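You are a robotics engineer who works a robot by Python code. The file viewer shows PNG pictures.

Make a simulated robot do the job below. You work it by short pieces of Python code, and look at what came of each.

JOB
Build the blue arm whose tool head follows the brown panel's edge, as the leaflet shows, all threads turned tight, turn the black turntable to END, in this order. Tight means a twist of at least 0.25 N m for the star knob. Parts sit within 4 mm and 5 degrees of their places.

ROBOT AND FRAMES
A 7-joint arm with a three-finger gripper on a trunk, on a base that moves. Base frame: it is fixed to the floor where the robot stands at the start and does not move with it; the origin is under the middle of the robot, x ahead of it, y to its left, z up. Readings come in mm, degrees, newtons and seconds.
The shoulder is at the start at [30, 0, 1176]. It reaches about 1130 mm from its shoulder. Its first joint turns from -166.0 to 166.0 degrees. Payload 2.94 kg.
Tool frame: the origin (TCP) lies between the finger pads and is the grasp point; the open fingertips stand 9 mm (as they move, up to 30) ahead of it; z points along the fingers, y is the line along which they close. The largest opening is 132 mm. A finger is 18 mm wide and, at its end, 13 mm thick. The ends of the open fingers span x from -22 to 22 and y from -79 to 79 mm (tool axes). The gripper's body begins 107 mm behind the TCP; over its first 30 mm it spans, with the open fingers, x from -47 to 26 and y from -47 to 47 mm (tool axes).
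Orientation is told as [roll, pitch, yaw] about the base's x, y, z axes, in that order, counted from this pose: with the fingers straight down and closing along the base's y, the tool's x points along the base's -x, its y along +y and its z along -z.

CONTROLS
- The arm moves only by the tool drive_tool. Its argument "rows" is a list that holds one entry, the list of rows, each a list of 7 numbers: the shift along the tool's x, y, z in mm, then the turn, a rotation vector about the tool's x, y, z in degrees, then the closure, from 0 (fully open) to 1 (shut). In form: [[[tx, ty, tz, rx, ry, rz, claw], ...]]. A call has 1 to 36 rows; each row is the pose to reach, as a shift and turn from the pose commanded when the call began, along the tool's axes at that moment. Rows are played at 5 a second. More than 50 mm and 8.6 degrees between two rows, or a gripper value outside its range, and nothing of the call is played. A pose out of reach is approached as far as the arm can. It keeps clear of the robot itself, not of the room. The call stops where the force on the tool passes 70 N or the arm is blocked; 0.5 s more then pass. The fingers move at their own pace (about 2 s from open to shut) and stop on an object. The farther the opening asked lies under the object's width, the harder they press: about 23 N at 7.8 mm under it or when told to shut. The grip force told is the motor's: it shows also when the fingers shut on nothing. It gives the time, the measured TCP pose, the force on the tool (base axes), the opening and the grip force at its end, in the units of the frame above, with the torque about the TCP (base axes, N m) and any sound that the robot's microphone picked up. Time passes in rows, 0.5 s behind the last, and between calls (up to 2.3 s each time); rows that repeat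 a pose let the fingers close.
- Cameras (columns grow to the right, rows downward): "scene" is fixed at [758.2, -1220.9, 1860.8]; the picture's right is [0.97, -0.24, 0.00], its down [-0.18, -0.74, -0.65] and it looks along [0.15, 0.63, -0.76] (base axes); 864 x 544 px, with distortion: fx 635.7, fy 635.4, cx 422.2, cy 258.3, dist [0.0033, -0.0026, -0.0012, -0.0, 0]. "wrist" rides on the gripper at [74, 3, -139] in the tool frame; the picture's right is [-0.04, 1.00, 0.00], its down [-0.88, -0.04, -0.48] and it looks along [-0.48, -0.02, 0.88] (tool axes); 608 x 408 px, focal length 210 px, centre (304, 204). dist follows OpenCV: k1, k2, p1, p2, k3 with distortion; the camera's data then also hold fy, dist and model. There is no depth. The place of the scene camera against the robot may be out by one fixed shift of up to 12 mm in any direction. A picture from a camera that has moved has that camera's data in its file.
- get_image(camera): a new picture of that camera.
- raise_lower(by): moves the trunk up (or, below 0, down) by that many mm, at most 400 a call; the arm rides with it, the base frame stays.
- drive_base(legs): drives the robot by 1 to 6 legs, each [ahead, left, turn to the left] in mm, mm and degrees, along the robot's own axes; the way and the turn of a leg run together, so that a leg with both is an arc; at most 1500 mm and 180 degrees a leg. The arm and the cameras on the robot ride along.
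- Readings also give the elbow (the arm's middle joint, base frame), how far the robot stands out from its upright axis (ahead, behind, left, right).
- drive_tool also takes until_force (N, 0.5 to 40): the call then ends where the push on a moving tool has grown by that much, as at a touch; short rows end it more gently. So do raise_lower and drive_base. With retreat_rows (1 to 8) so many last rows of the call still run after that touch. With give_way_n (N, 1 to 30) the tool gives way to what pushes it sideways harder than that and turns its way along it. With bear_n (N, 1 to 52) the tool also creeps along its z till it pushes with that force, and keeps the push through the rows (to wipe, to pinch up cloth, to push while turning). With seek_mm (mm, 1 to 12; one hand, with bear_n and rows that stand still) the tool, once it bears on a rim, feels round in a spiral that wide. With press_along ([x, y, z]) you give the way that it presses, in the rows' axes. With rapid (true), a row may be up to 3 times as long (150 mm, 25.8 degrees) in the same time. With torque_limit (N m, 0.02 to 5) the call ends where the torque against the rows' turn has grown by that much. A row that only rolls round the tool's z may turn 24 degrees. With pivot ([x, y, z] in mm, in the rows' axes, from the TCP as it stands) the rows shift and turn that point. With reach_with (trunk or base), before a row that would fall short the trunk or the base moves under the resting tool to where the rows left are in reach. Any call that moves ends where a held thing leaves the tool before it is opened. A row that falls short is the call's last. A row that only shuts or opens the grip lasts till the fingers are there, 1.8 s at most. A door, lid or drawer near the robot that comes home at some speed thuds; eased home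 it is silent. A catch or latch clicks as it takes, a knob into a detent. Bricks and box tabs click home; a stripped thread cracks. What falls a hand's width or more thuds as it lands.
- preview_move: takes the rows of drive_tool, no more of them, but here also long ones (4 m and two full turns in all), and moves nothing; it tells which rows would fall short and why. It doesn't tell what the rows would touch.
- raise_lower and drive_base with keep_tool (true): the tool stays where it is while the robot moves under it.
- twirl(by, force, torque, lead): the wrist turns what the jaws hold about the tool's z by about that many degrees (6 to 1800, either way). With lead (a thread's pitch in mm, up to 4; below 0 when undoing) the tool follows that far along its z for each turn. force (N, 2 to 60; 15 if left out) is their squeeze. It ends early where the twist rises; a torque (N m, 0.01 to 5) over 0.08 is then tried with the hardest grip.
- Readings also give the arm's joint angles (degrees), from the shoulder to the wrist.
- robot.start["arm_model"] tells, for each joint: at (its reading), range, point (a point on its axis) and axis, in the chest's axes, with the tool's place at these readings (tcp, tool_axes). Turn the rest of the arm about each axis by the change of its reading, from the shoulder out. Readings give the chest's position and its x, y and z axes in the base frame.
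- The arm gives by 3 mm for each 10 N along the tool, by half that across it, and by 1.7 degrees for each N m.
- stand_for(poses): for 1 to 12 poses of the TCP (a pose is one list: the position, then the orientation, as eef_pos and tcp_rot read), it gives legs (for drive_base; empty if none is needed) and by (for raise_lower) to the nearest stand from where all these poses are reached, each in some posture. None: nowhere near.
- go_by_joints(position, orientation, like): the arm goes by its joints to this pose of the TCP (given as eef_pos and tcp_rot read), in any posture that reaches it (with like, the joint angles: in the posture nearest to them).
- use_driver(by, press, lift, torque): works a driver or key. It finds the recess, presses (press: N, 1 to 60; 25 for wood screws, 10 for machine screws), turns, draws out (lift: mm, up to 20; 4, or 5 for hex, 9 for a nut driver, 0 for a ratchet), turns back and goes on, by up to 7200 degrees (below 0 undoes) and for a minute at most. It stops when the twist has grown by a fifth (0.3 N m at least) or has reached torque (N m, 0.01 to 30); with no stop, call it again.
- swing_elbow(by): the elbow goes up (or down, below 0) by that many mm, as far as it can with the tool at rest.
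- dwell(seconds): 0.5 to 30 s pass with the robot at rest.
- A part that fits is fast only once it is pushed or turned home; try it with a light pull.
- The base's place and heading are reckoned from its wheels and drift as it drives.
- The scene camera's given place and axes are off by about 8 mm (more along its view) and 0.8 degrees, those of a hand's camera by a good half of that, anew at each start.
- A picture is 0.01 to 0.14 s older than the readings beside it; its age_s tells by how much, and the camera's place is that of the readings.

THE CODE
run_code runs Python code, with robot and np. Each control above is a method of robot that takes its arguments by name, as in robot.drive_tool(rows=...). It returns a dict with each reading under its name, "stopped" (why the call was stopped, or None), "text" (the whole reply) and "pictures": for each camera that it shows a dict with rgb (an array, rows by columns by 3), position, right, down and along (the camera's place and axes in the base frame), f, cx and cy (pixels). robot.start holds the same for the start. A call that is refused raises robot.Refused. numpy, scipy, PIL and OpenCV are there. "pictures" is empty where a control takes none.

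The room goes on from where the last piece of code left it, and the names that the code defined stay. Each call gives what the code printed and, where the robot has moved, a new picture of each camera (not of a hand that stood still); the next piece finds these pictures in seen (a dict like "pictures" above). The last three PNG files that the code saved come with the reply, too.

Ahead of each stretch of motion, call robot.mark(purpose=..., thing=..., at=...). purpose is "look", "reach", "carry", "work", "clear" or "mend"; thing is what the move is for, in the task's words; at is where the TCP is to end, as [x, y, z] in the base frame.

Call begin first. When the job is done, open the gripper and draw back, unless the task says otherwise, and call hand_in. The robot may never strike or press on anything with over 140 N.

Request:
begin()

```text
The code runs in /workdir/runs/start0.
time: 0.0
eef_pos: [420.6, -228.7, 1127.9]
tcp_rot: [0.0, 0.1, 0.0]
ft_force: [-0.8, 0.2, -0.9]
wrist_torque: [0.02, 0.01, 0.0]
grip_width: 132.4
gripper_force: 0.1
joint angles: [30.6, -5.0, 22.4, 107.4, 0.1, 55.2, -30.7]
elbow: [106.7, -42.0, 1600.6]
trunk travel left (down, up): [-240.0, 300.0]
robot x, y, heading: [-0.9, 2.0, 0.3]
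stands out: [485.0, 288.0, 273.0, 318.0]
chest position: [3.2, 0.2, 1174.0]
chest axes: [[1.0, 0.0, -0.0029], [0.0, 1.0, 0.0004], [0.0029, -0.0004, 1.0]]
at 0 s; pictures: scene, wrist
```

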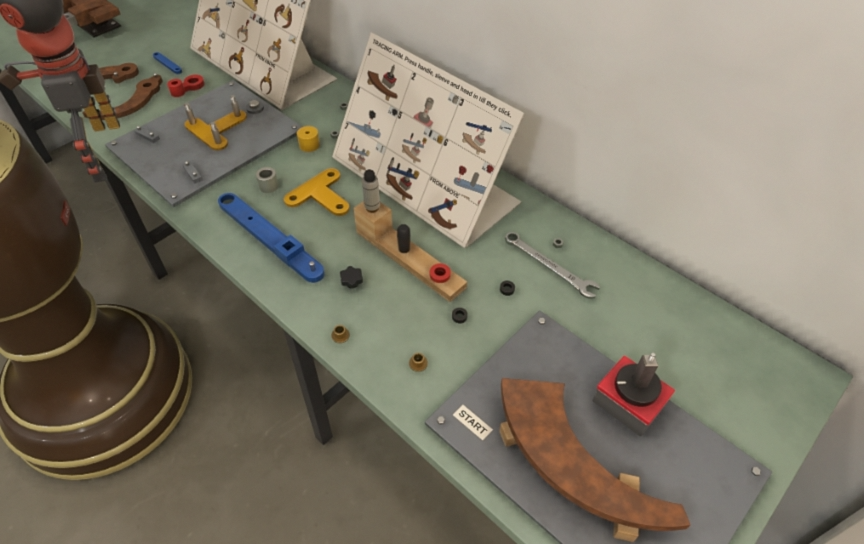

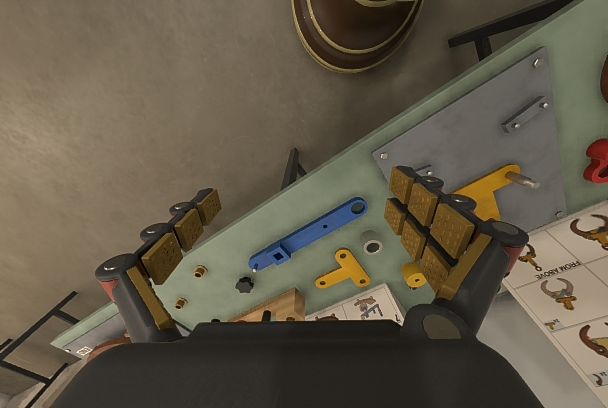

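```python
from PIL import Image
import cv2
print(robot.start.keys())
print(robot.start['arm_model'])
P=robot.start['pictures']
for k,v in P.items():
    print(k,{a:b for a,b in v.items() if a!='rgb'})
def crop(img,x0,y0,x1,y1,s,name):
    im=Image.fromarray(np.asarray(img).astype(np.uint8)).crop((x0,y0,x1,y1)).resize((int((x1-x0)*s),int((y1-y0)*s)),Image.LANCZOS); im.save(name)
crop(P['scene']['rgb'],320,20,540,250,5,'a.png')
crop(P['scene']['rgb'],200,150,620,390,3,'b.png')
crop(P['scene']['rgb'],410,290,790,544,3.5,'c.png')
```

```text
dict_keys(['stopped', 'text', 'time', 'eef_pos', 'tcp_rot', 'ft_force', 'wrist_torque', 'grip_width', 'gripper_force', 'joint angles', 'elbow', 'trunk travel left (down, up)', 'robot x, y, heading', 'stands out', 'chest position', 'chest axes', 'pictures', 'arm_model'])
{'at': [30.63, -5.03, 22.41, 107.36, 0.06, 55.18, -30.66], 'range': [[-164.0, 164.0], [-84.0, 118.0], [-26.0, 95.0], [2.0, 147.0], [-164.0, 164.0], [-115.0, 115.0], [-172.0, 172.0]], 'point': [[27.1, 0.4, -176.9], [26.6, 0.5, 1.1], [9.1, 10.6, 223.8], [100.1, -43.5, 425.1], [214.1, -110.9, 384.4], [413.0, -228.5, 225.0], [413.3, -228.5, 155.0]], 'axis': [[0.0029, -0.0004, -1.0], [0.5094, 0.8605, 0.0011], [0.5094, 0.8605, 0.0011], [0.5094, 0.8605, 0.0011], [0.7088, -0.4189, -0.5675], [0.5099, 0.8602, 0.0019], [0.0047, -0.0005, -1.0]], 'slides': [False, False, False, False, False, False, False], 'tcp': [414.3, -228.6, -43.0], 'tool_axes': [[-1.0, 0.0, -0.0047], [0.0, 1.0, -0.0005], [0.0047, -0.0005, -1.0]]}
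scene {'position': array([  758.2, -1220.9,  1860.8]), 'right': array([ 0.9714, -0.2376,  0.    ]), 'down': array([-0.1808, -0.7391, -0.6489]), 'along': array([ 0.1542,  0.6303, -0.7609]), 'f': 635.7, 'cx': 422.2, 'cy': 258.3, 'fy': 635.4, 'dist': array([ 0.0033, -0.0026, -0.0012, -0.    ,  0.    ]), 'model': 'radial', 'age_s': 0.101}
wrist {'position': array([ 347.8, -226. , 1267.6]), 'right': array([ 0.0425,  0.9991, -0.0016]), 'down': array([ 0.8794, -0.0367,  0.4746]), 'along': array([ 0.4742, -0.0216, -0.8801]), 'f': 209.7, 'cx': 304.0, 'cy': 204.0, 'age_s': 0.055}
at 0 s; pictures: a.png, b.png, c.png
```

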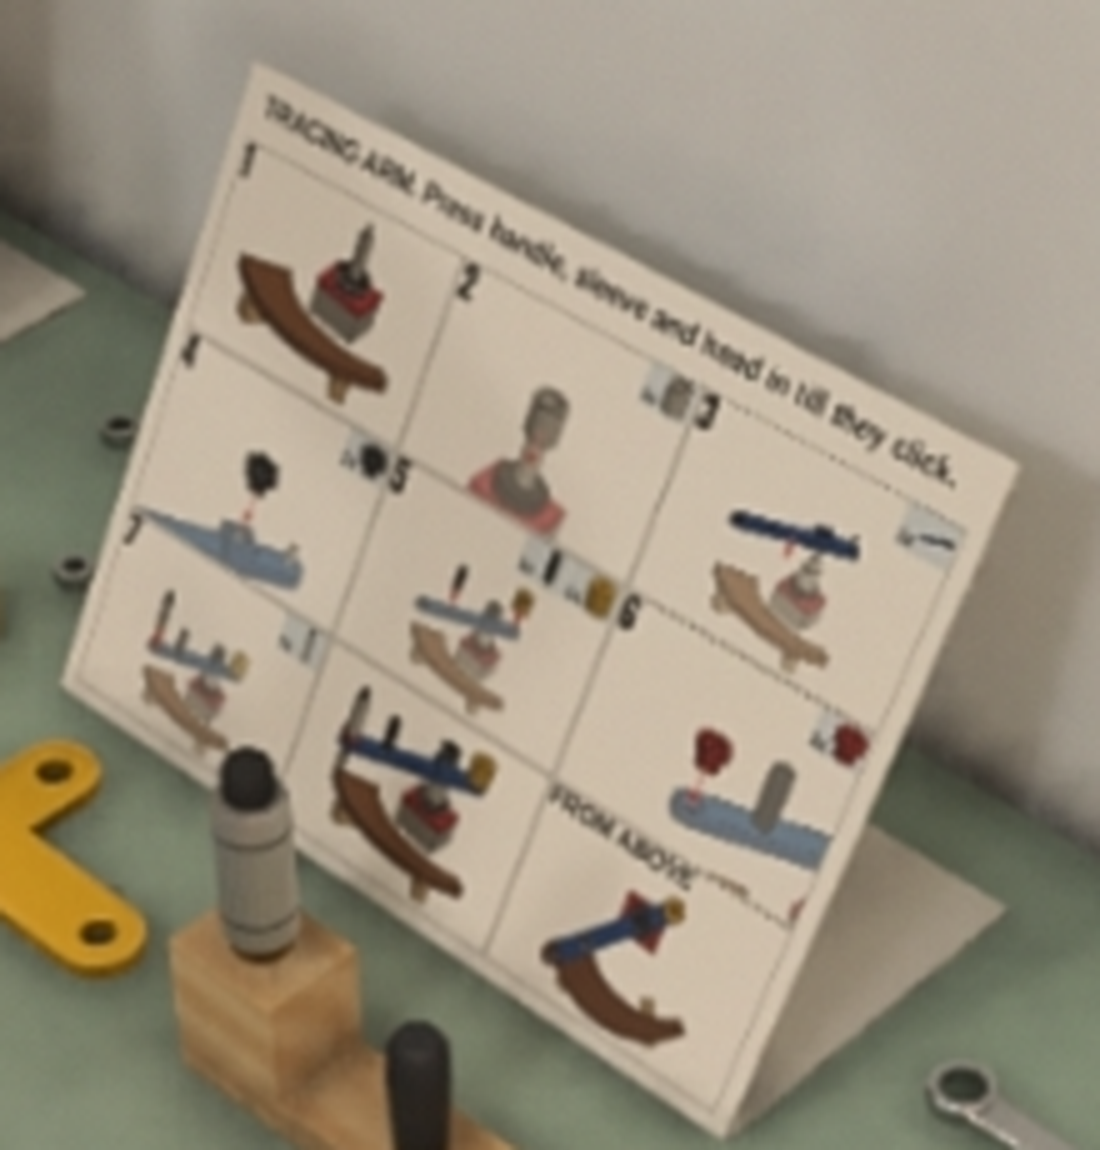

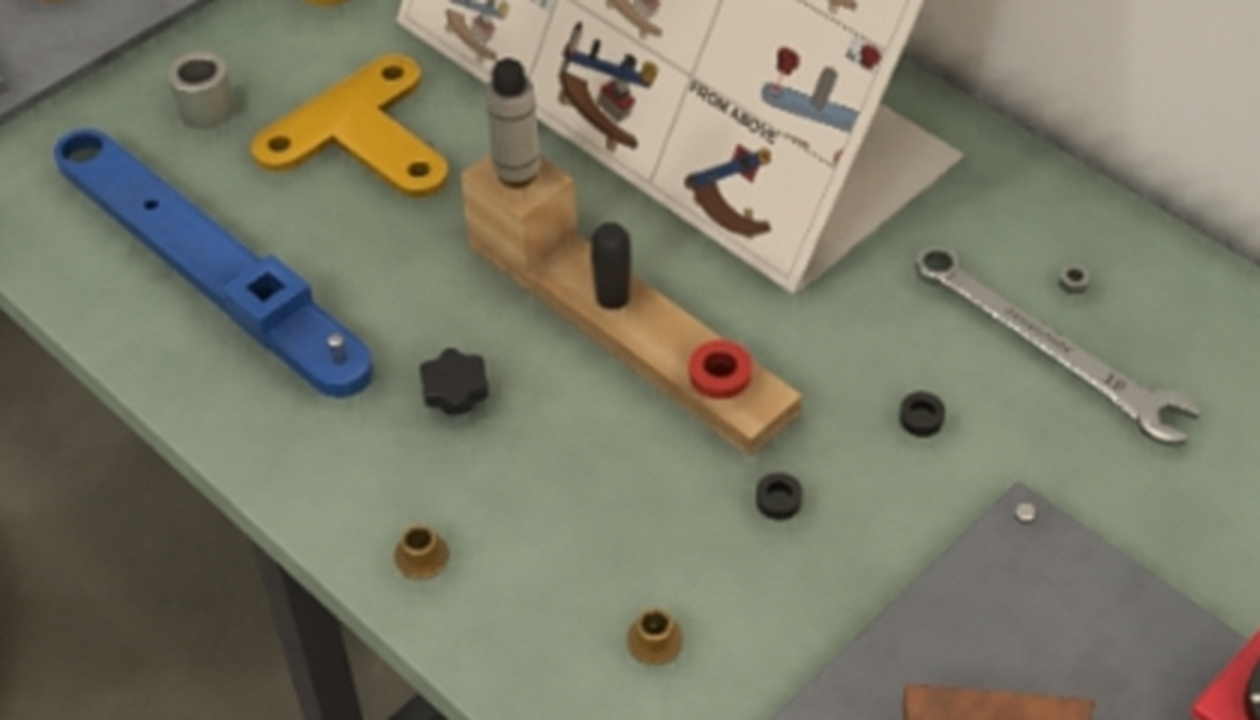

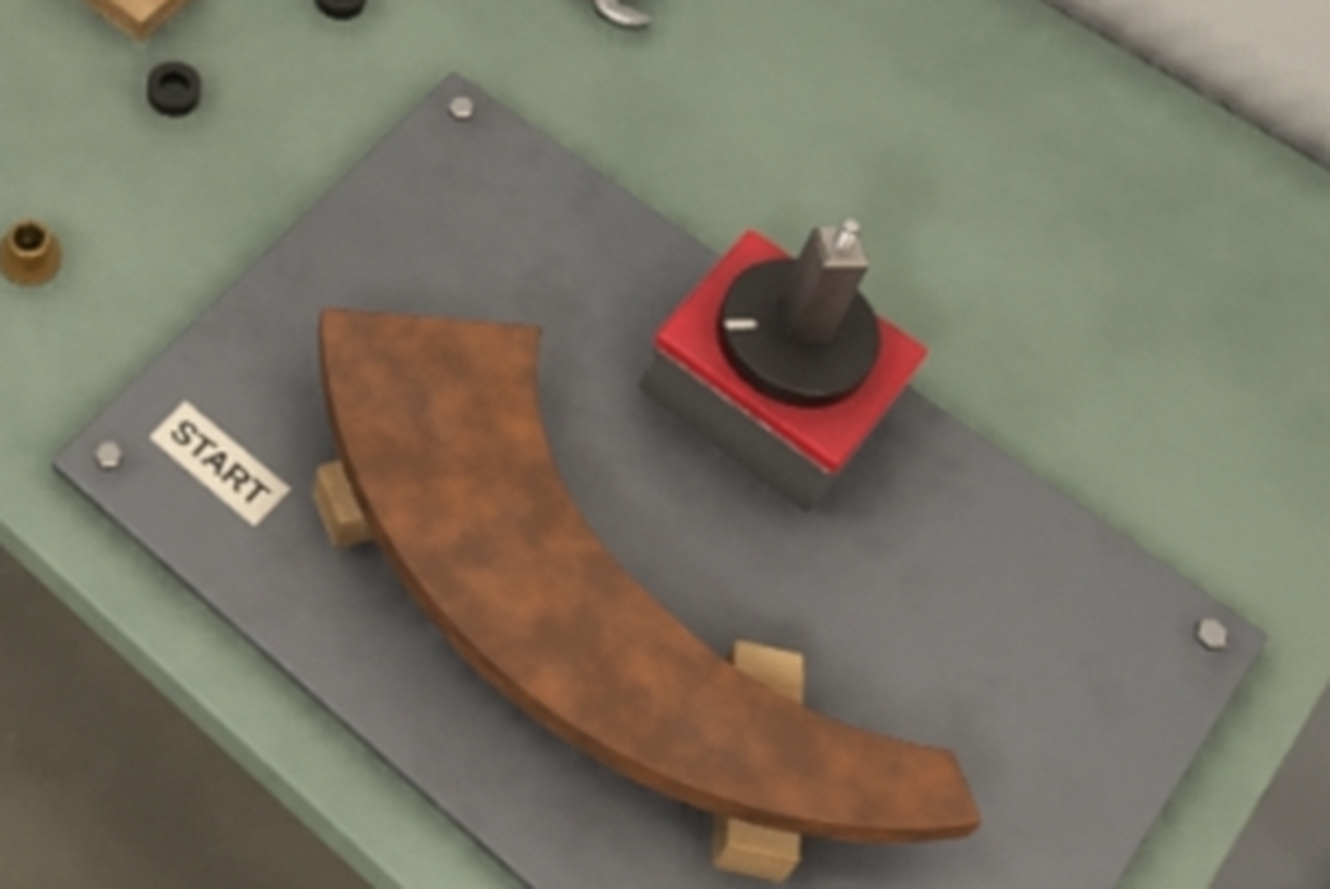

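```python
def getpic(cam):
    r=robot.get_image(camera=cam)
    return r['pictures'][cam]
def avgpic(cam,n=6):
    ps=[getpic(cam) for i in range(n)]
    p=dict(ps[-1]); p['rgb']=np.mean([q['rgb'].astype(float) for q in ps],0)
    return p
r=robot.get_image(camera='scene'); print(r['text'])
S0=avgpic('scene',10); W0=avgpic('wrist',8)
src=np.float32([[320+255/5,20+62/5],[320+1020/5,20+465/5],[320+722/5,20+1138/5],[320+62/5,20+683/5]])-0.5
dst=np.float32([[0,0],[1300,0],[1300,1300],[0,1300]])
H=cv2.getPerspectiveTransform(src,dst)
im=cv2.warpPerspective(S0['rgb'].astype(np.float32),H,(1300,1300),flags=cv2.INTER_LANCZOS4)
bl=cv2.GaussianBlur(im,(0,0),8)
im=np.clip(im+1.0*(im-bl),0,255)
Image.fromarray(im.astype(np.uint8)).save('a.png')
crop(S0['rgb'],0,0,400,240,3.5,'b.png')
crop(W0['rgb'],150,130,500,350,4,'c.png')
```

```text
taken
at 0 s; pictures: a.png, b.png, c.png
```

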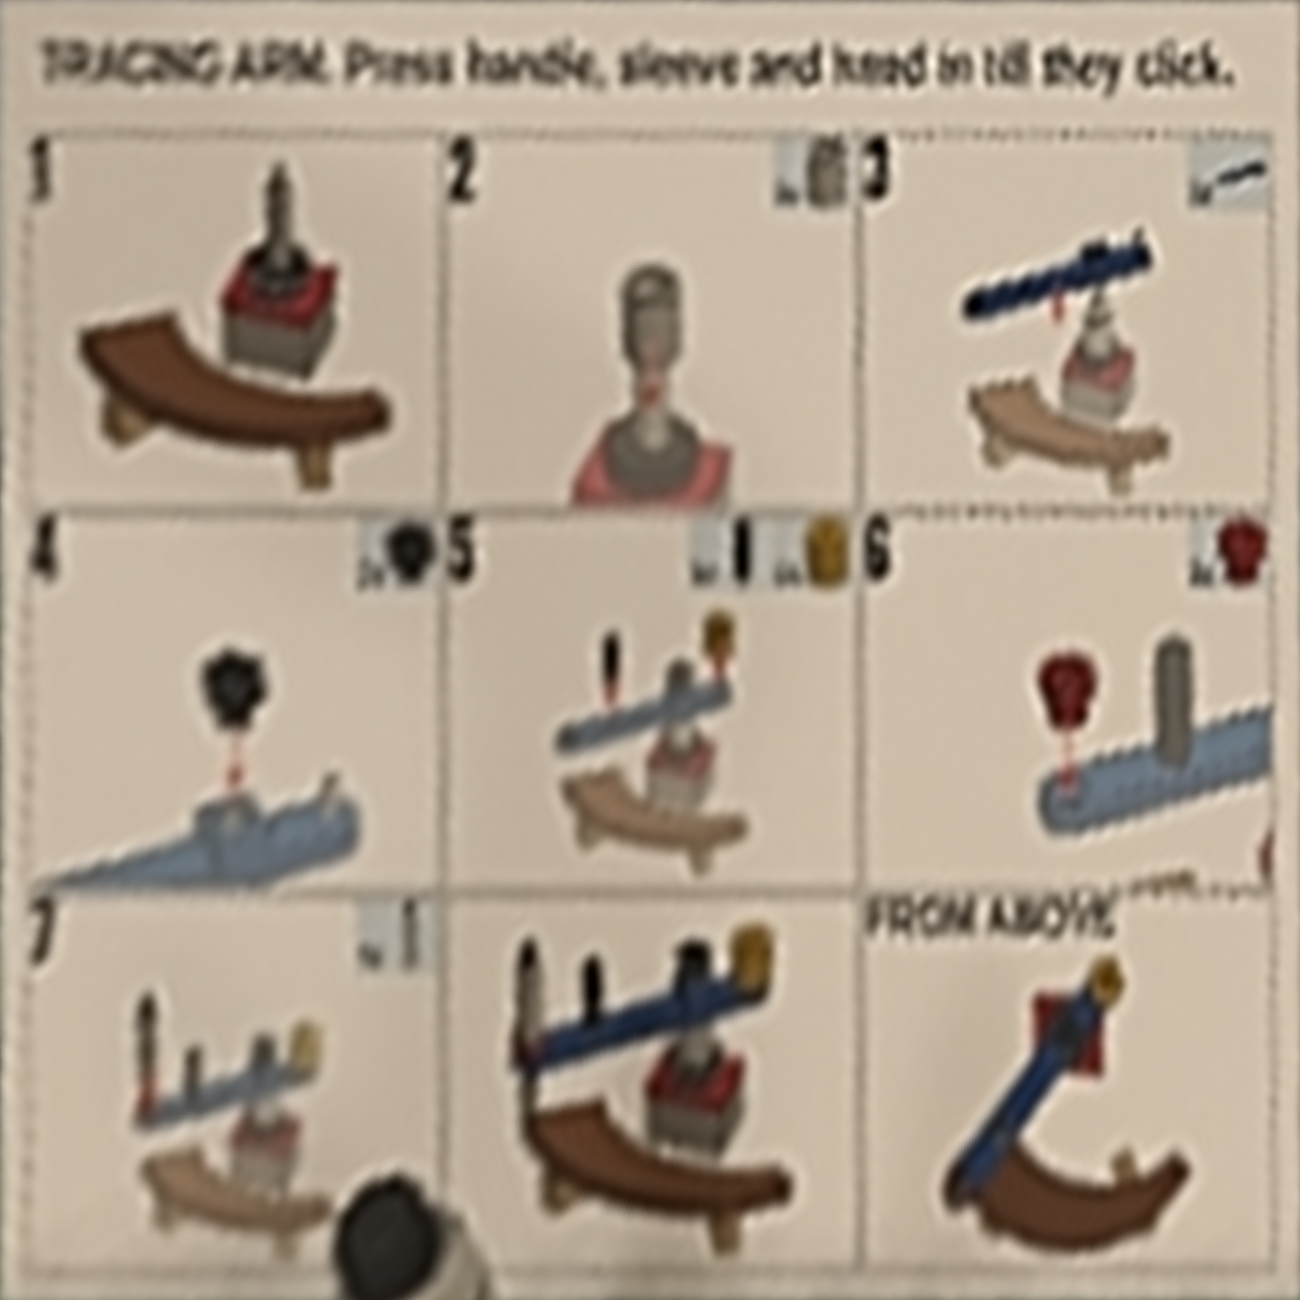

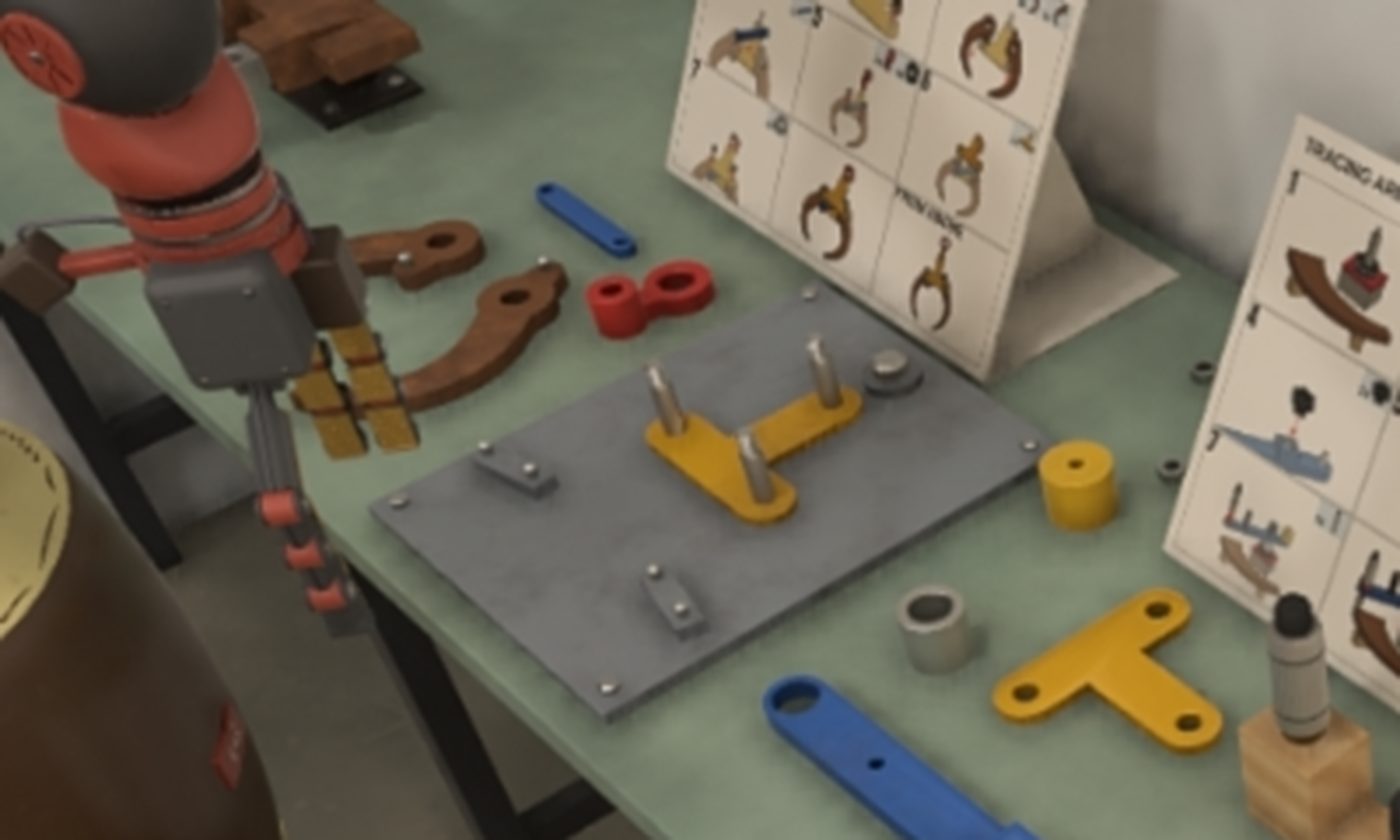

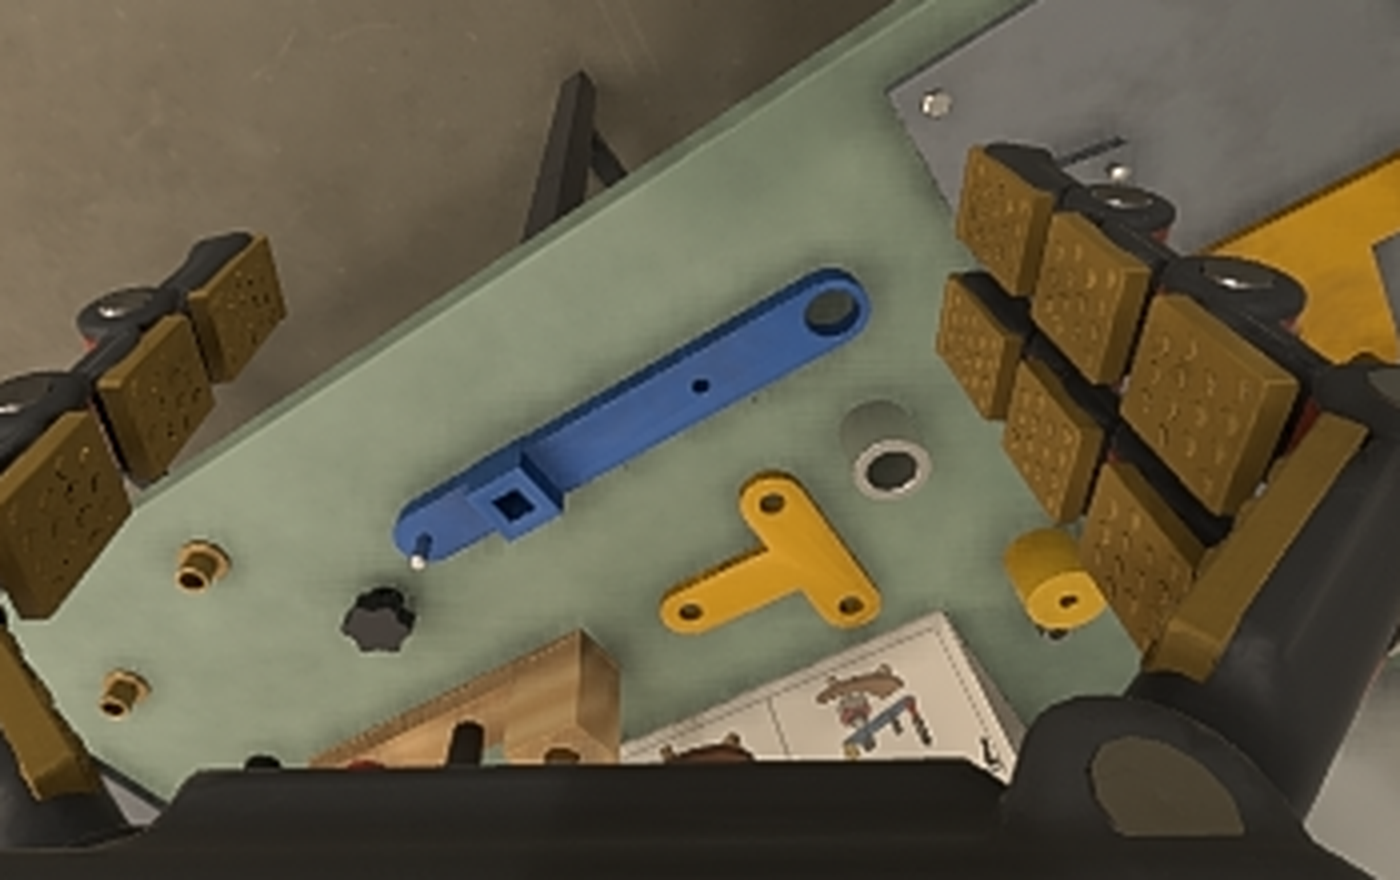

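```python
from scipy.spatial.transform import Rotation as Rot, Slerp
from scipy.optimize import least_squares
np.set_printoptions(precision=2,suppress=True,linewidth=150)
def camR(p): 
    R=np.array([p['right'],p['down'],p['along']],float).T
    u,s,vt=np.linalg.svd(R); return u@vt
def Kd(p):
    return np.array([[p['f'],0,p['cx']],[0,p.get('fy',p['f']),p['cy']],[0,0,1.]]), np.array(p.get('dist',np.zeros(5)),float)
def ray(p,uv):
    K,d=Kd(p)
    x=cv2.undistortPoints(np.array([[uv]],float),K,d)[0,0]
    v=camR(p)@np.array([x[0],x[1],1]); return np.array(p['position'],float),v/np.linalg.norm(v)
def proj(p,X):
    K,d=Kd(p); X=np.atleast_2d(np.array(X,float))
    Xc=(X-np.array(p['position']))@camR(p)
    return cv2.projectPoints(Xc,np.zeros(3),np.zeros(3),K,d)[0][:,0]
def onz(p,uv,z):
    o,v=ray(p,uv); return o+v*(z-o[2])/v[2]
def tri(obs):
    A=np.zeros((3,3));b=np.zeros(3);rs=[ray(p,uv) for p,uv in obs]
    for o,v in rs:
        M=np.eye(3)-np.outer(v,v);A+=M;b+=M@o
    X=np.linalg.solve(A,b)
    return X,np.array([np.linalg.norm(np.cross(X-o,v)) for o,v in rs])
def cp(x0,y0,s): return lambda u,v:(x0+u/s-0.5,y0+v/s-0.5)
sb=cp(200,150,3); sl=cp(0,0,3.5); wc=cp(150,130,4); sc=cp(410,290,3.5)
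pairs={'bigHole':(sb(81,147),wc(836,310)),'smallhole':(sb(151,204),wc(701,386)),'sq':(sb(265,287),wc(513,505)),'pin':(sb(336,341),wc(418,562)),
'spacer':(sb(198,71),wc(892,469)),'weight':(sl(1076,463),wc(1068,601)),'knob':(sb(454,378),wc(377,624)),'T1':(sb(279,144),wc(771,503)),'T2':(sb(393,72),wc(851,605)),'T3':(sb(419,169),wc(690,611)),
'br1':(sb(419,538),wc(191,579)),'br2':(sb(655,623),wc(112,707)),'bolt':(sl(609,686),wc(936,104)),'plc':(sl(607,712),wc(889,94))}
for k,(a,b) in pairs.items(): print(k,*tri([(S0,a),(W0,b)]))
```

```text
bigHole [ 576.96 -117.08  862.76] [1.59 1.59]
smallhole [ 623.83 -191.11  863.98] [1.29 1.29]
sq [ 696.54 -305.82  878.62] [0.9 0.9]
pin [ 737.77 -369.39  882.34] [0.68 0.68]
spacer [670.55 -82.49 887.54] [0.75 0.75]
weight [780.07  39.71 890.54] [0.55 0.55]
knob [ 808.9  -410.6   869.57] [0.77 0.77]
T1 [ 720.28 -145.19  858.31] [0.57 0.57]
T2 [815.22 -85.85 858.22] [0.36 0.36]
T3 [ 818.07 -196.47  857.45] [0.14 0.14]
br1 [ 766.24 -529.    865.  ] [0.76 0.76]
br2 [ 894.96 -624.92  865.02] [1.47 1.47]
bolt [462.54 -78.72 863.33] [2.78 2.78]
plc [459.24 -99.51 858.79] [1.2 1.2]
at 0 s; pictures: none, as the robot has not moved
```

```python
def ortho(p,z,c,half,s,name=None,ang=0,grid=50,labels=True):
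    # image: right = dir(ang), up = dir(ang+90)
    hx,hy=(half,half) if np.isscalar(half) else half
    W=int(2*hx*s);Hh=int(2*hy*s)
    a=np.radians(ang);ex=np.array([np.cos(a),np.sin(a),0]);ey=np.array([-np.sin(a),np.cos(a),0])
    uu,vv=np.meshgrid((np.arange(W)+0.5)/s-hx,hy-(np.arange(Hh)+0.5)/s)
    X=np.array([c[0],c[1],z])+uu[...,None]*ex+vv[...,None]*ey
    Xc=(X-np.array(p['position']))@camR(p)
    x=Xc[...,0]/Xc[...,2];y=Xc[...,1]/Xc[...,2]
    K,d=Kd(p); r2=x*x+y*y; rad=1+d[0]*r2+d[1]*r2*r2+d[4]*r2**3
    xd=x*rad+2*d[2]*x*y+d[3]*(r2+2*x*x); yd=y*rad+d[2]*(r2+2*y*y)+2*d[3]*x*y
    mx=(K[0,0]*xd+K[0,2]).astype(np.float32);my=(K[1,1]*yd+K[1,2]).astype(np.float32)
    mx[Xc[...,2]<=0]=-100
    im=np.clip(cv2.remap(np.asarray(p['rgb']).astype(np.float32),mx,my,cv2.INTER_CUBIC),0,255).astype(np.uint8)
    if grid:
        ov=im.copy()
        ox,oy=(c[0],c[1]) if ang==0 else (0,0)
        for g in np.arange(np.ceil((ox-hx)/grid)*grid,ox+hx,grid):
            u=int(round((g-ox+hx)*s));cv2.line(ov,(u,0),(u,Hh),(255,255,255),1)
        for g in np.arange(np.ceil((oy-hy)/grid)*grid,oy+hy,grid):
            v=int(round((oy+hy-g)*s));cv2.line(ov,(0,v),(W,v),(255,255,255),1)
        im=cv2.addWeighted(im,0.75,ov,0.25,0)
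        for g in np.arange(np.ceil((ox-hx)/grid)*grid,ox+hx,grid):
            u=int(round((g-ox+hx)*s));cv2.putText(im,'%g'%g,(u+2,12),0,0.4,(255,255,0),1)
        for g in np.arange(np.ceil((oy-hy)/grid)*grid,oy+hy,grid):
            v=int(round((oy+hy-g)*s));cv2.putText(im,'%g'%g,(2,v-2),0,0.4,(255,255,0),1)
    if name: Image.fromarray(im).save(name)
    return im
ortho(S0,852,(800,-600),800,0.9,'a.png',grid=100)
for k,uv,z in [('plate far-left',sc(455,72),858),('plate near-left',sc(53,463),858),('plate far-right',sc(1266,636),858),('edge1',(200,249),852),('edge2',(490,520),852),('lf bl',(332,156.5),852),('lf br',(464,247),852),('box front-left bottom',sc(640,383),858),('box front-right bottom',sc(810,508),858)]:
    print(k,onz(S0,uv,z))
print(robot.start['text'])
```

```text
plate far-left [1150.91 -572.49  858.  ]
plate near-left [ 878.55 -746.4   858.  ]
plate far-right [1400.45 -962.81  858.  ]
edge1 [ 513.1  -248.97  852.  ]
edge2 [ 938.   -926.39  852.  ]
lf bl [827.86 -19.73 852.  ]
lf br [1056.08 -375.71  852.  ]
box front-left bottom [1173.   -774.19  858.  ]
box front-right bottom [1225.13 -855.2   858.  ]
time: 0.0
eef_pos: [420.6, -228.7, 1127.9]
tcp_rot: [0.0, 0.1, 0.0]
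ft_force: [-0.8, 0.2, -0.9]
wrist_torque: [0.02, 0.01, 0.0]
grip_width: 132.4
gripper_force: 0.1
joint angles: [30.6, -5.0, 22.4, 107.4, 0.1, 55.2, -30.7]
elbow: [106.7, -42.0, 1600.6]
trunk travel left (down, up): [-240.0, 300.0]
robot x, y, heading: [-0.9, 2.0, 0.3]
stands out: [485.0, 288.0, 273.0, 318.0]
chest position: [3.2, 0.2, 1174.0]
chest axes: [[1.0, 0.0, -0.0029], [0.0, 1.0, 0.0004], [0.0029, -0.0004, 1.0]]
at 0 s; pictures: a.png
```

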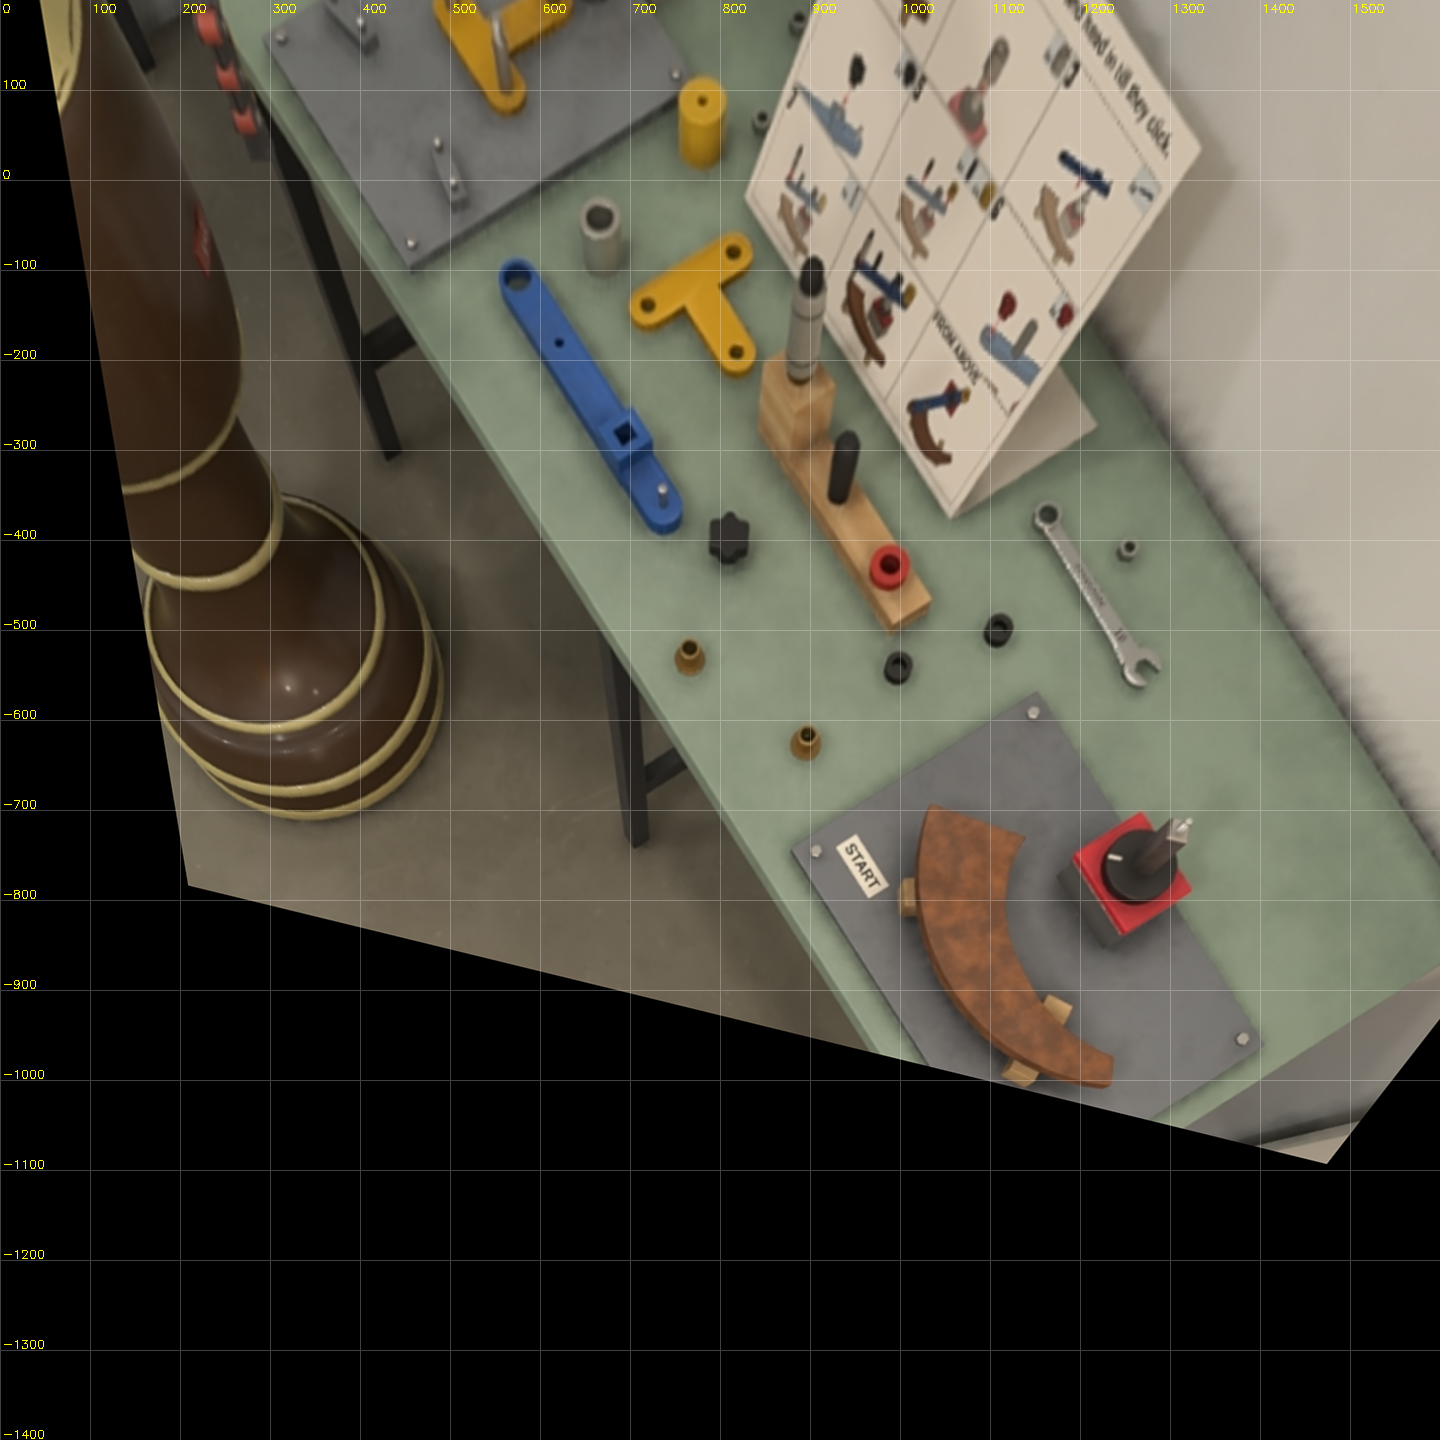

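```python
R0=np.diag([-1.,1,-1])
def Rrpy(rpy): return Rot.from_euler('xyz',rpy,degrees=True).as_matrix()@R0
def rpyR(R): return Rot.from_matrix(R@R0).as_euler('xyz',degrees=True)
def Ryaw(y): return Rrpy([0,0,y])
ST={'r':robot.start,'p':np.array(robot.start['eef_pos'],float),'R':Rrpy([0,0,0]),'claw':0.0}
LOG=[]
PICS={'W0':dict(W0,read=robot.start),'S0':S0}
def show(r,full=False):
    if full: print(r['text']); return
    print('t',r.get('time'),'pos',r.get('eef_pos'),'rot',r.get('tcp_rot'),'F',r.get('ft_force'),'T',r.get('wrist_torque'),'w',r.get('grip_width'),'gf',r.get('gripper_force'),'J',r.get('joint angles'),'stopped',r['stopped'])
def note(r):
    ST['r']=r; LOG.append({k:v for k,v in r.items() if k!='pictures'}); return r
def sync(r=None):
    r=r or ST['r']; ST['p']=np.array(r['eef_pos'],float); ST['R']=Rrpy(r['tcp_rot'])
def torows(poses):
    p0,Rr=ST['p'],ST['R']
    return [[float(x) for x in np.r_[Rr.T@(np.array(p)-p0),Rot.from_matrix(Rr.T@R).as_rotvec(degrees=True),c]] for p,R,c in poses]
def path(wps,R=None,claw=None,step=42,astep=7.5,blend=40,rs=(0,1),cs=(0,0.7),nmin=2):
    pts=[ST['p']]+[np.array(w,float) for w in wps]
    dense=[pts[0]]
    for i in range(1,len(pts)-1):
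        a,b,c=pts[i-1],pts[i],pts[i+1]
        la,lc=np.linalg.norm(b-a),np.linalg.norm(c-b)
        s=b+(a-b)/la*min(blend,la*0.5); e=b+(c-b)/lc*min(blend,lc*0.5)
        for t in np.linspace(0,1,12): dense.append((1-t)**2*s+2*t*(1-t)*b+t*t*e)
    dense.append(pts[-1]); dense=np.array(dense)
    L=np.r_[0,np.cumsum(np.linalg.norm(np.diff(dense,axis=0),axis=1)+1e-9)]
    R=ST['R'] if R is None else R; claw=ST['claw'] if claw is None else claw
    rv=Rot.from_matrix(ST['R'].T@R).as_rotvec()
    for n in range(nmin,200):
        v=np.minimum(np.minimum(np.arange(1,n+1),np.arange(n,0,-1))/3.,1); s=np.cumsum(v)/v.sum()
        fr=np.clip((s-rs[0])/(rs[1]-rs[0]),0,1)
        if np.diff(np.r_[0,s]).max()*L[-1]<=step and np.diff(np.r_[0,fr]).max()*np.degrees(np.linalg.norm(rv))<=astep: break
    out=[]
    for si,f in zip(s,fr):
        p=np.array([np.interp(si*L[-1],L,dense[:,k]) for k in range(3)])
        fc=np.clip((si-cs[0])/(cs[1]-cs[0]),0,1)
        out.append((p,ST['R']@Rot.from_rotvec(rv*f).as_matrix(),ST['claw']+(claw-ST['claw'])*fc))
    return out
def play(poses,full=False,**kw):
    for i in range(0,len(poses),36):
        ch=poses[i:i+36]
        r=note(robot.drive_tool(rows=[torows(ch)],**kw))
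        ST['p'],ST['R'],ST['claw']=np.array(ch[-1][0],float),ch[-1][1],ch[-1][2]
        show(r,full or bool(r['stopped']) or 'sound' in r['text'])
        if r['stopped']:
            ST['p']=np.array(r['eef_pos'],float); break
    return r
def snap(name,n=4,scene=True):
    p=avgpic('wrist',n); p['read']={k:v for k,v in ST['r'].items() if k!='pictures'}; p['cmd']=(ST['p'].copy(),ST['R'].copy()); PICS['W'+name]=p
    if scene:
        s=avgpic('scene',n); s['read']=p['read']; PICS['S'+name]=s
    return p
def cw(w): return float(np.clip(1-w/132.,0,1))
def camtool(p):
    r=p['read'];R=Rrpy(r['tcp_rot'])
    return R.T@(np.array(p['position'])-r['eef_pos']), Rot.from_matrix(R.T@camR(p)).as_euler('xyz',degrees=True)
print('leg foot',onz(S0,(325,441),0),onz(S0,(161,276),0))
robot.mark(purpose='reach',thing='grey spacer',at=[670,-82,890])
r=play(path([[670,-82,1020],[670,-82,960]],R=Ryaw(0),claw=cw(68),blend=60),full=True)
W1=snap('1')
print(camtool(PICS['W0']),camtool(W1))
crop(W1['rgb'],164,84,444,324,4.5,'a.png')
crop(PICS['S1']['rgb'],190,40,350,220,6,'b.png')
```

```text
leg foot [ 667.05 -329.48    0.  ] [161.48 468.1    0.  ]
time: 3.4
eef_pos: [670.3, -83.0, 962.3]
tcp_rot: [0.2, 0.0, -0.1]
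ft_force: [0.4, 0.5, -0.3]
wrist_torque: [-0.02, -0.01, -0.01]
grip_width: 67.2
gripper_force: 0.1
joint angles: [7.6, 27.5, 24.1, 80.6, 0.3, 47.5, -7.7]
elbow: [335.0, -41.2, 1479.6]
joints allow a turn about the tool's z of: [180.0, -160.0]
trunk travel left (down, up): [-240.0, 300.0]
robot x, y, heading: [-0.9, 2.0, 0.3]
stands out: [726.0, 288.0, 275.0, 270.0]
chest position: [6.2, 0.7, 1174.9]
chest axes: [[1.0, 0.0, -0.0054], [0.0, 1.0, -0.0002], [0.0054, 0.0002, 1.0]]
(array([  73.04,    2.7 , -139.57]), array([-28.44,  -0.09,  92.44])) (array([  72.9 ,    2.86, -138.29]), array([-28.44,  -0.06,  92.52]))
at 3 s; pictures: scene, wrist, a.png, b.png
```

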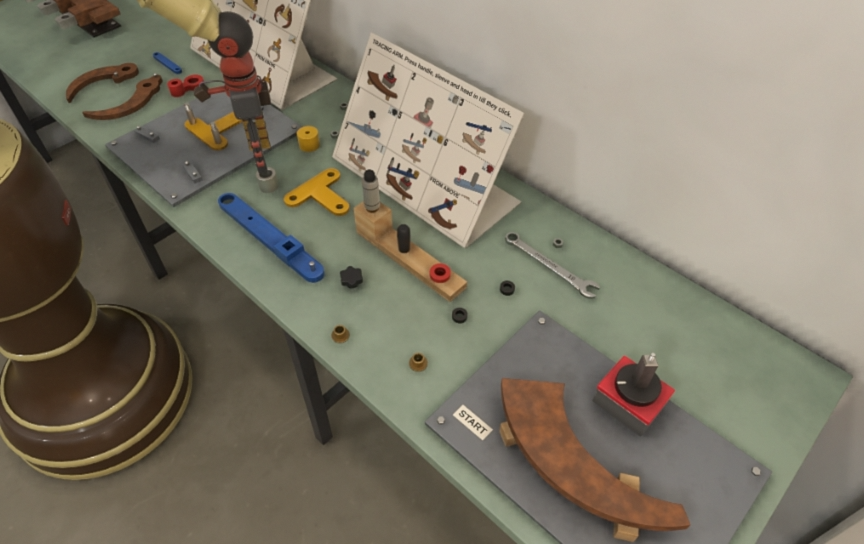

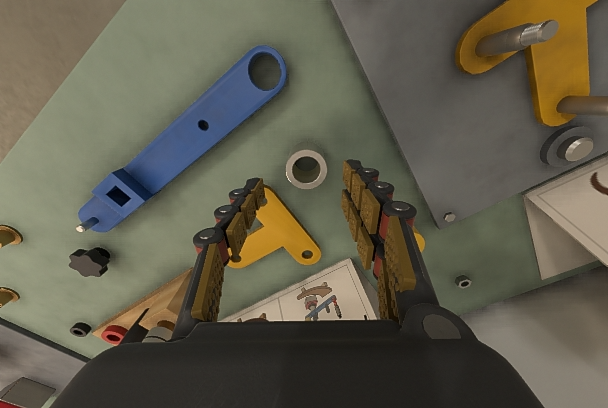

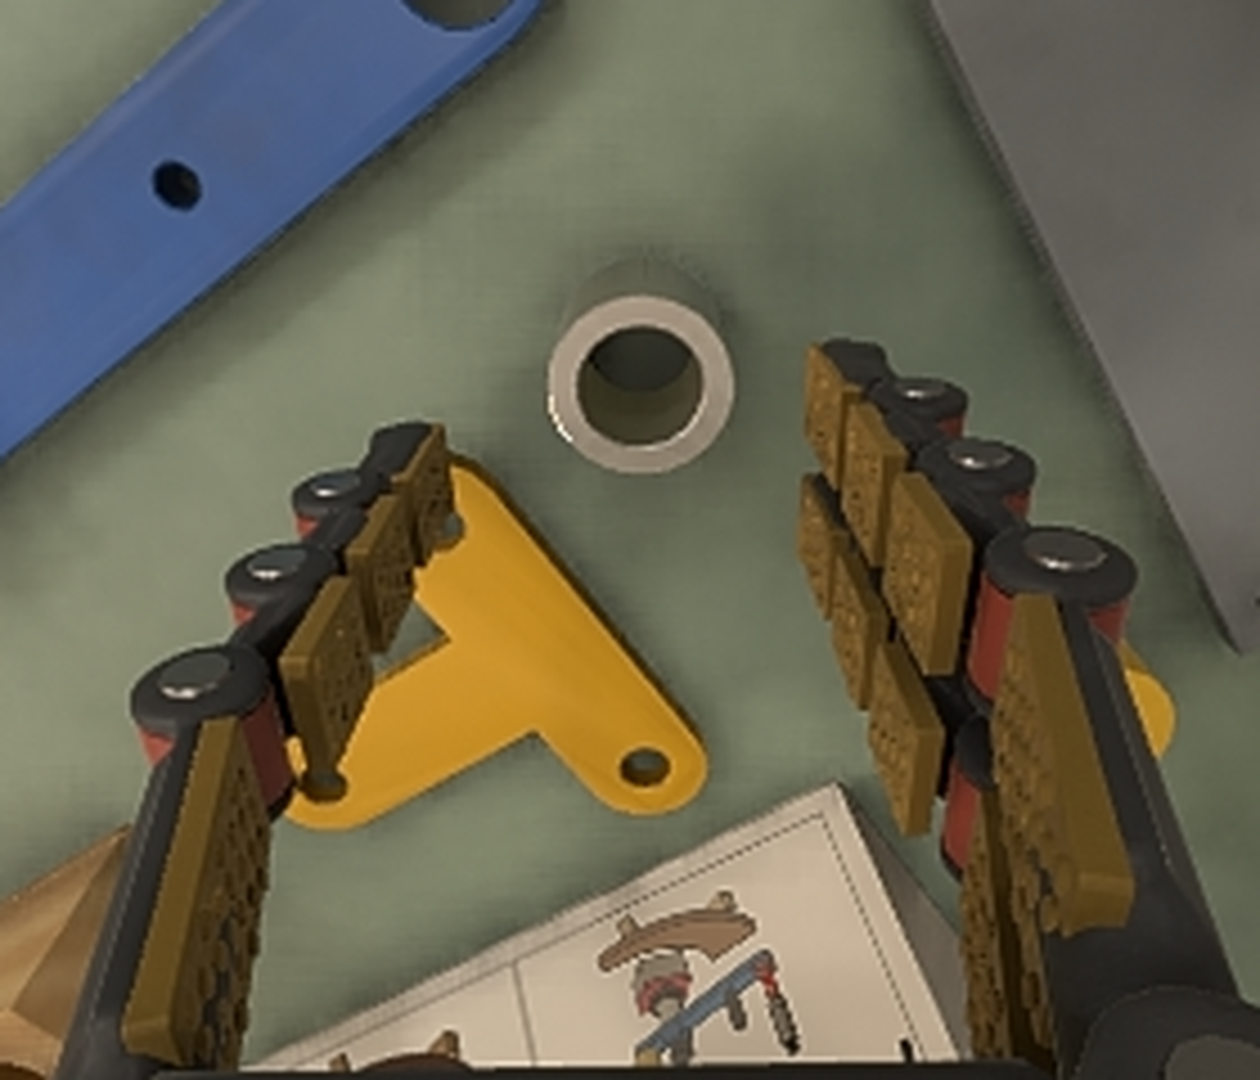

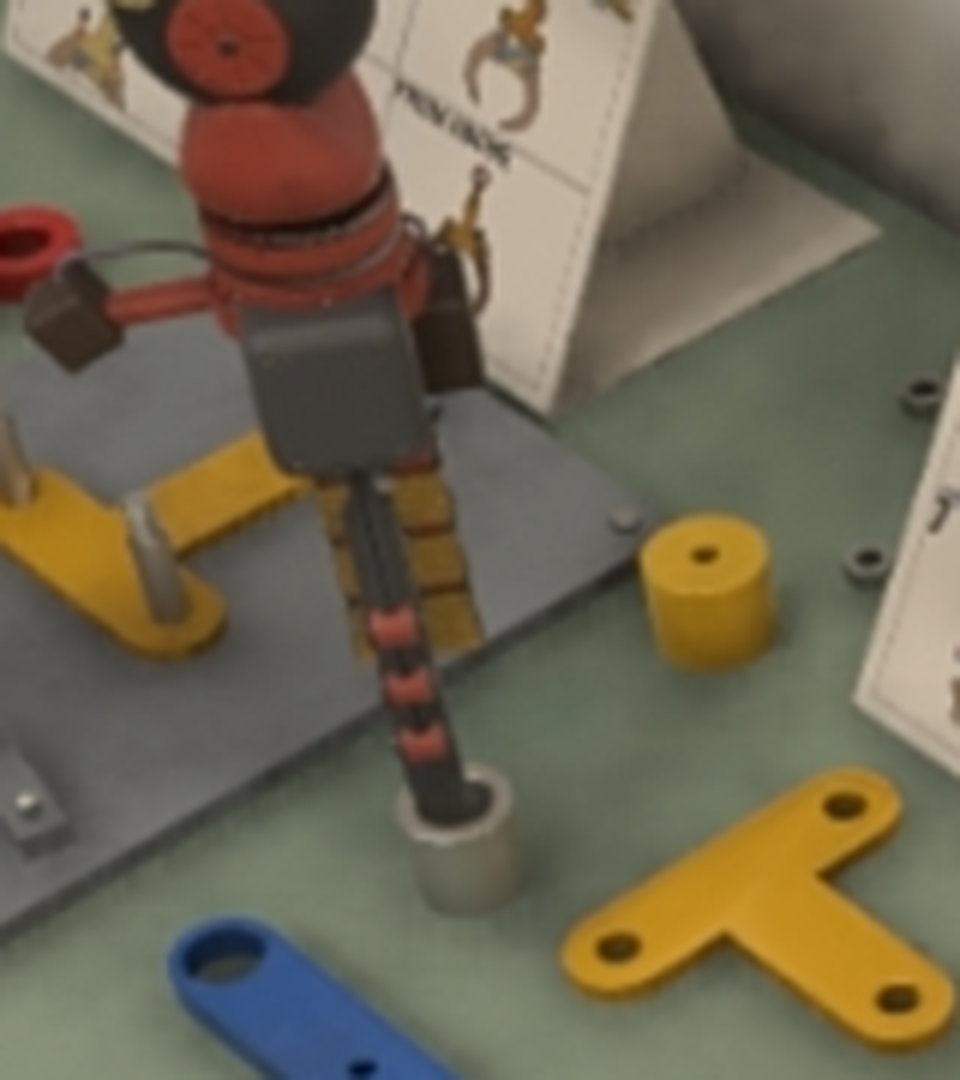

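```python
from scipy.ndimage import map_coordinates, gaussian_filter1d
CT0=np.array([73.6,2.8,-139.0]); RT0=Rot.from_euler('xyz',[-28.44,-0.08,92.48],degrees=True).as_matrix()
def toolcam(p=None,dp=np.zeros(6)):
    R=Rot.from_rotvec(np.radians(dp[3:6])).as_matrix()@RT0
    q=dict(position=CT0+dp[:3],right=R[:,0],down=R[:,1],along=R[:,2],f=209.7,cx=304.,cy=204.)
    if p is not None:q['rgb']=p['rgb']
    return q
w1=cp(164,84,4.5)
def ony(p,uv,y):
    o,v=ray(p,uv);return o+v*(y-o[1])/v[1]
T=toolcam()
for uv,y in [(wc(266,236),-66),(wc(286,313),-66),(wc(972,147),66),(wc(957,233),66),(wc(948,275),66),(wc(936,347),66),(w1(443,427),-33.8),(w1(455,510),-33.8),(w1(808,348),33.8),(w1(804,436),33.8),(w1(802,478),33.8),(w1(797,553),33.8)]:
    print(ony(T,uv,y))
def multi(items,name,s=10,half=20,cols=3):
    tiles=[]
    for img,(u,v) in items:
        x0,y0=int(round(u))-half,int(round(v))-half
        t=np.array(Image.fromarray(np.clip(np.asarray(img),0,255).astype(np.uint8)).crop((x0,y0,x0+2*half,y0+2*half)).resize((2*half*s,2*half*s),Image.BICUBIC))
        cv2.drawMarker(t,(int((u-x0+0.5)*s),int((v-y0+0.5)*s)),(255,0,255),cv2.MARKER_CROSS,9,1)
        cv2.putText(t,'%d,%d'%(x0,y0),(3,14),0,0.5,(255,255,0),1); tiles.append(t)
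    while len(tiles)%cols: tiles.append(np.zeros_like(tiles[0]))
    Image.fromarray(np.vstack([np.hstack(tiles[i:i+cols]) for i in range(0,len(tiles),cols)])).save(name)
crop(W0['rgb'],130,170,250,290,9,'a.png')
crop(W0['rgb'],370,155,490,275,9,'b.png')
crop(W1['rgb'],60,30,340,290,4.5,'c.png')
```

```text
[ 11.97 -66.     4.45]
[ -4.48 -66.     4.26]
[21.39 66.   11.12]
[ 3.78 66.   11.56]
[-5.97 66.   12.6 ]
[-23.22  66.    12.8 ]
[ 13.1  -33.8   18.61]
[ -3.32 -33.8   18.38]
[18.98 33.8  37.27]
[ 0.98 33.8  37.17]
[-8.27 33.8  37.23]
[-26.9   33.8   39.08]
at 3 s; pictures: a.png, b.png, c.png
```

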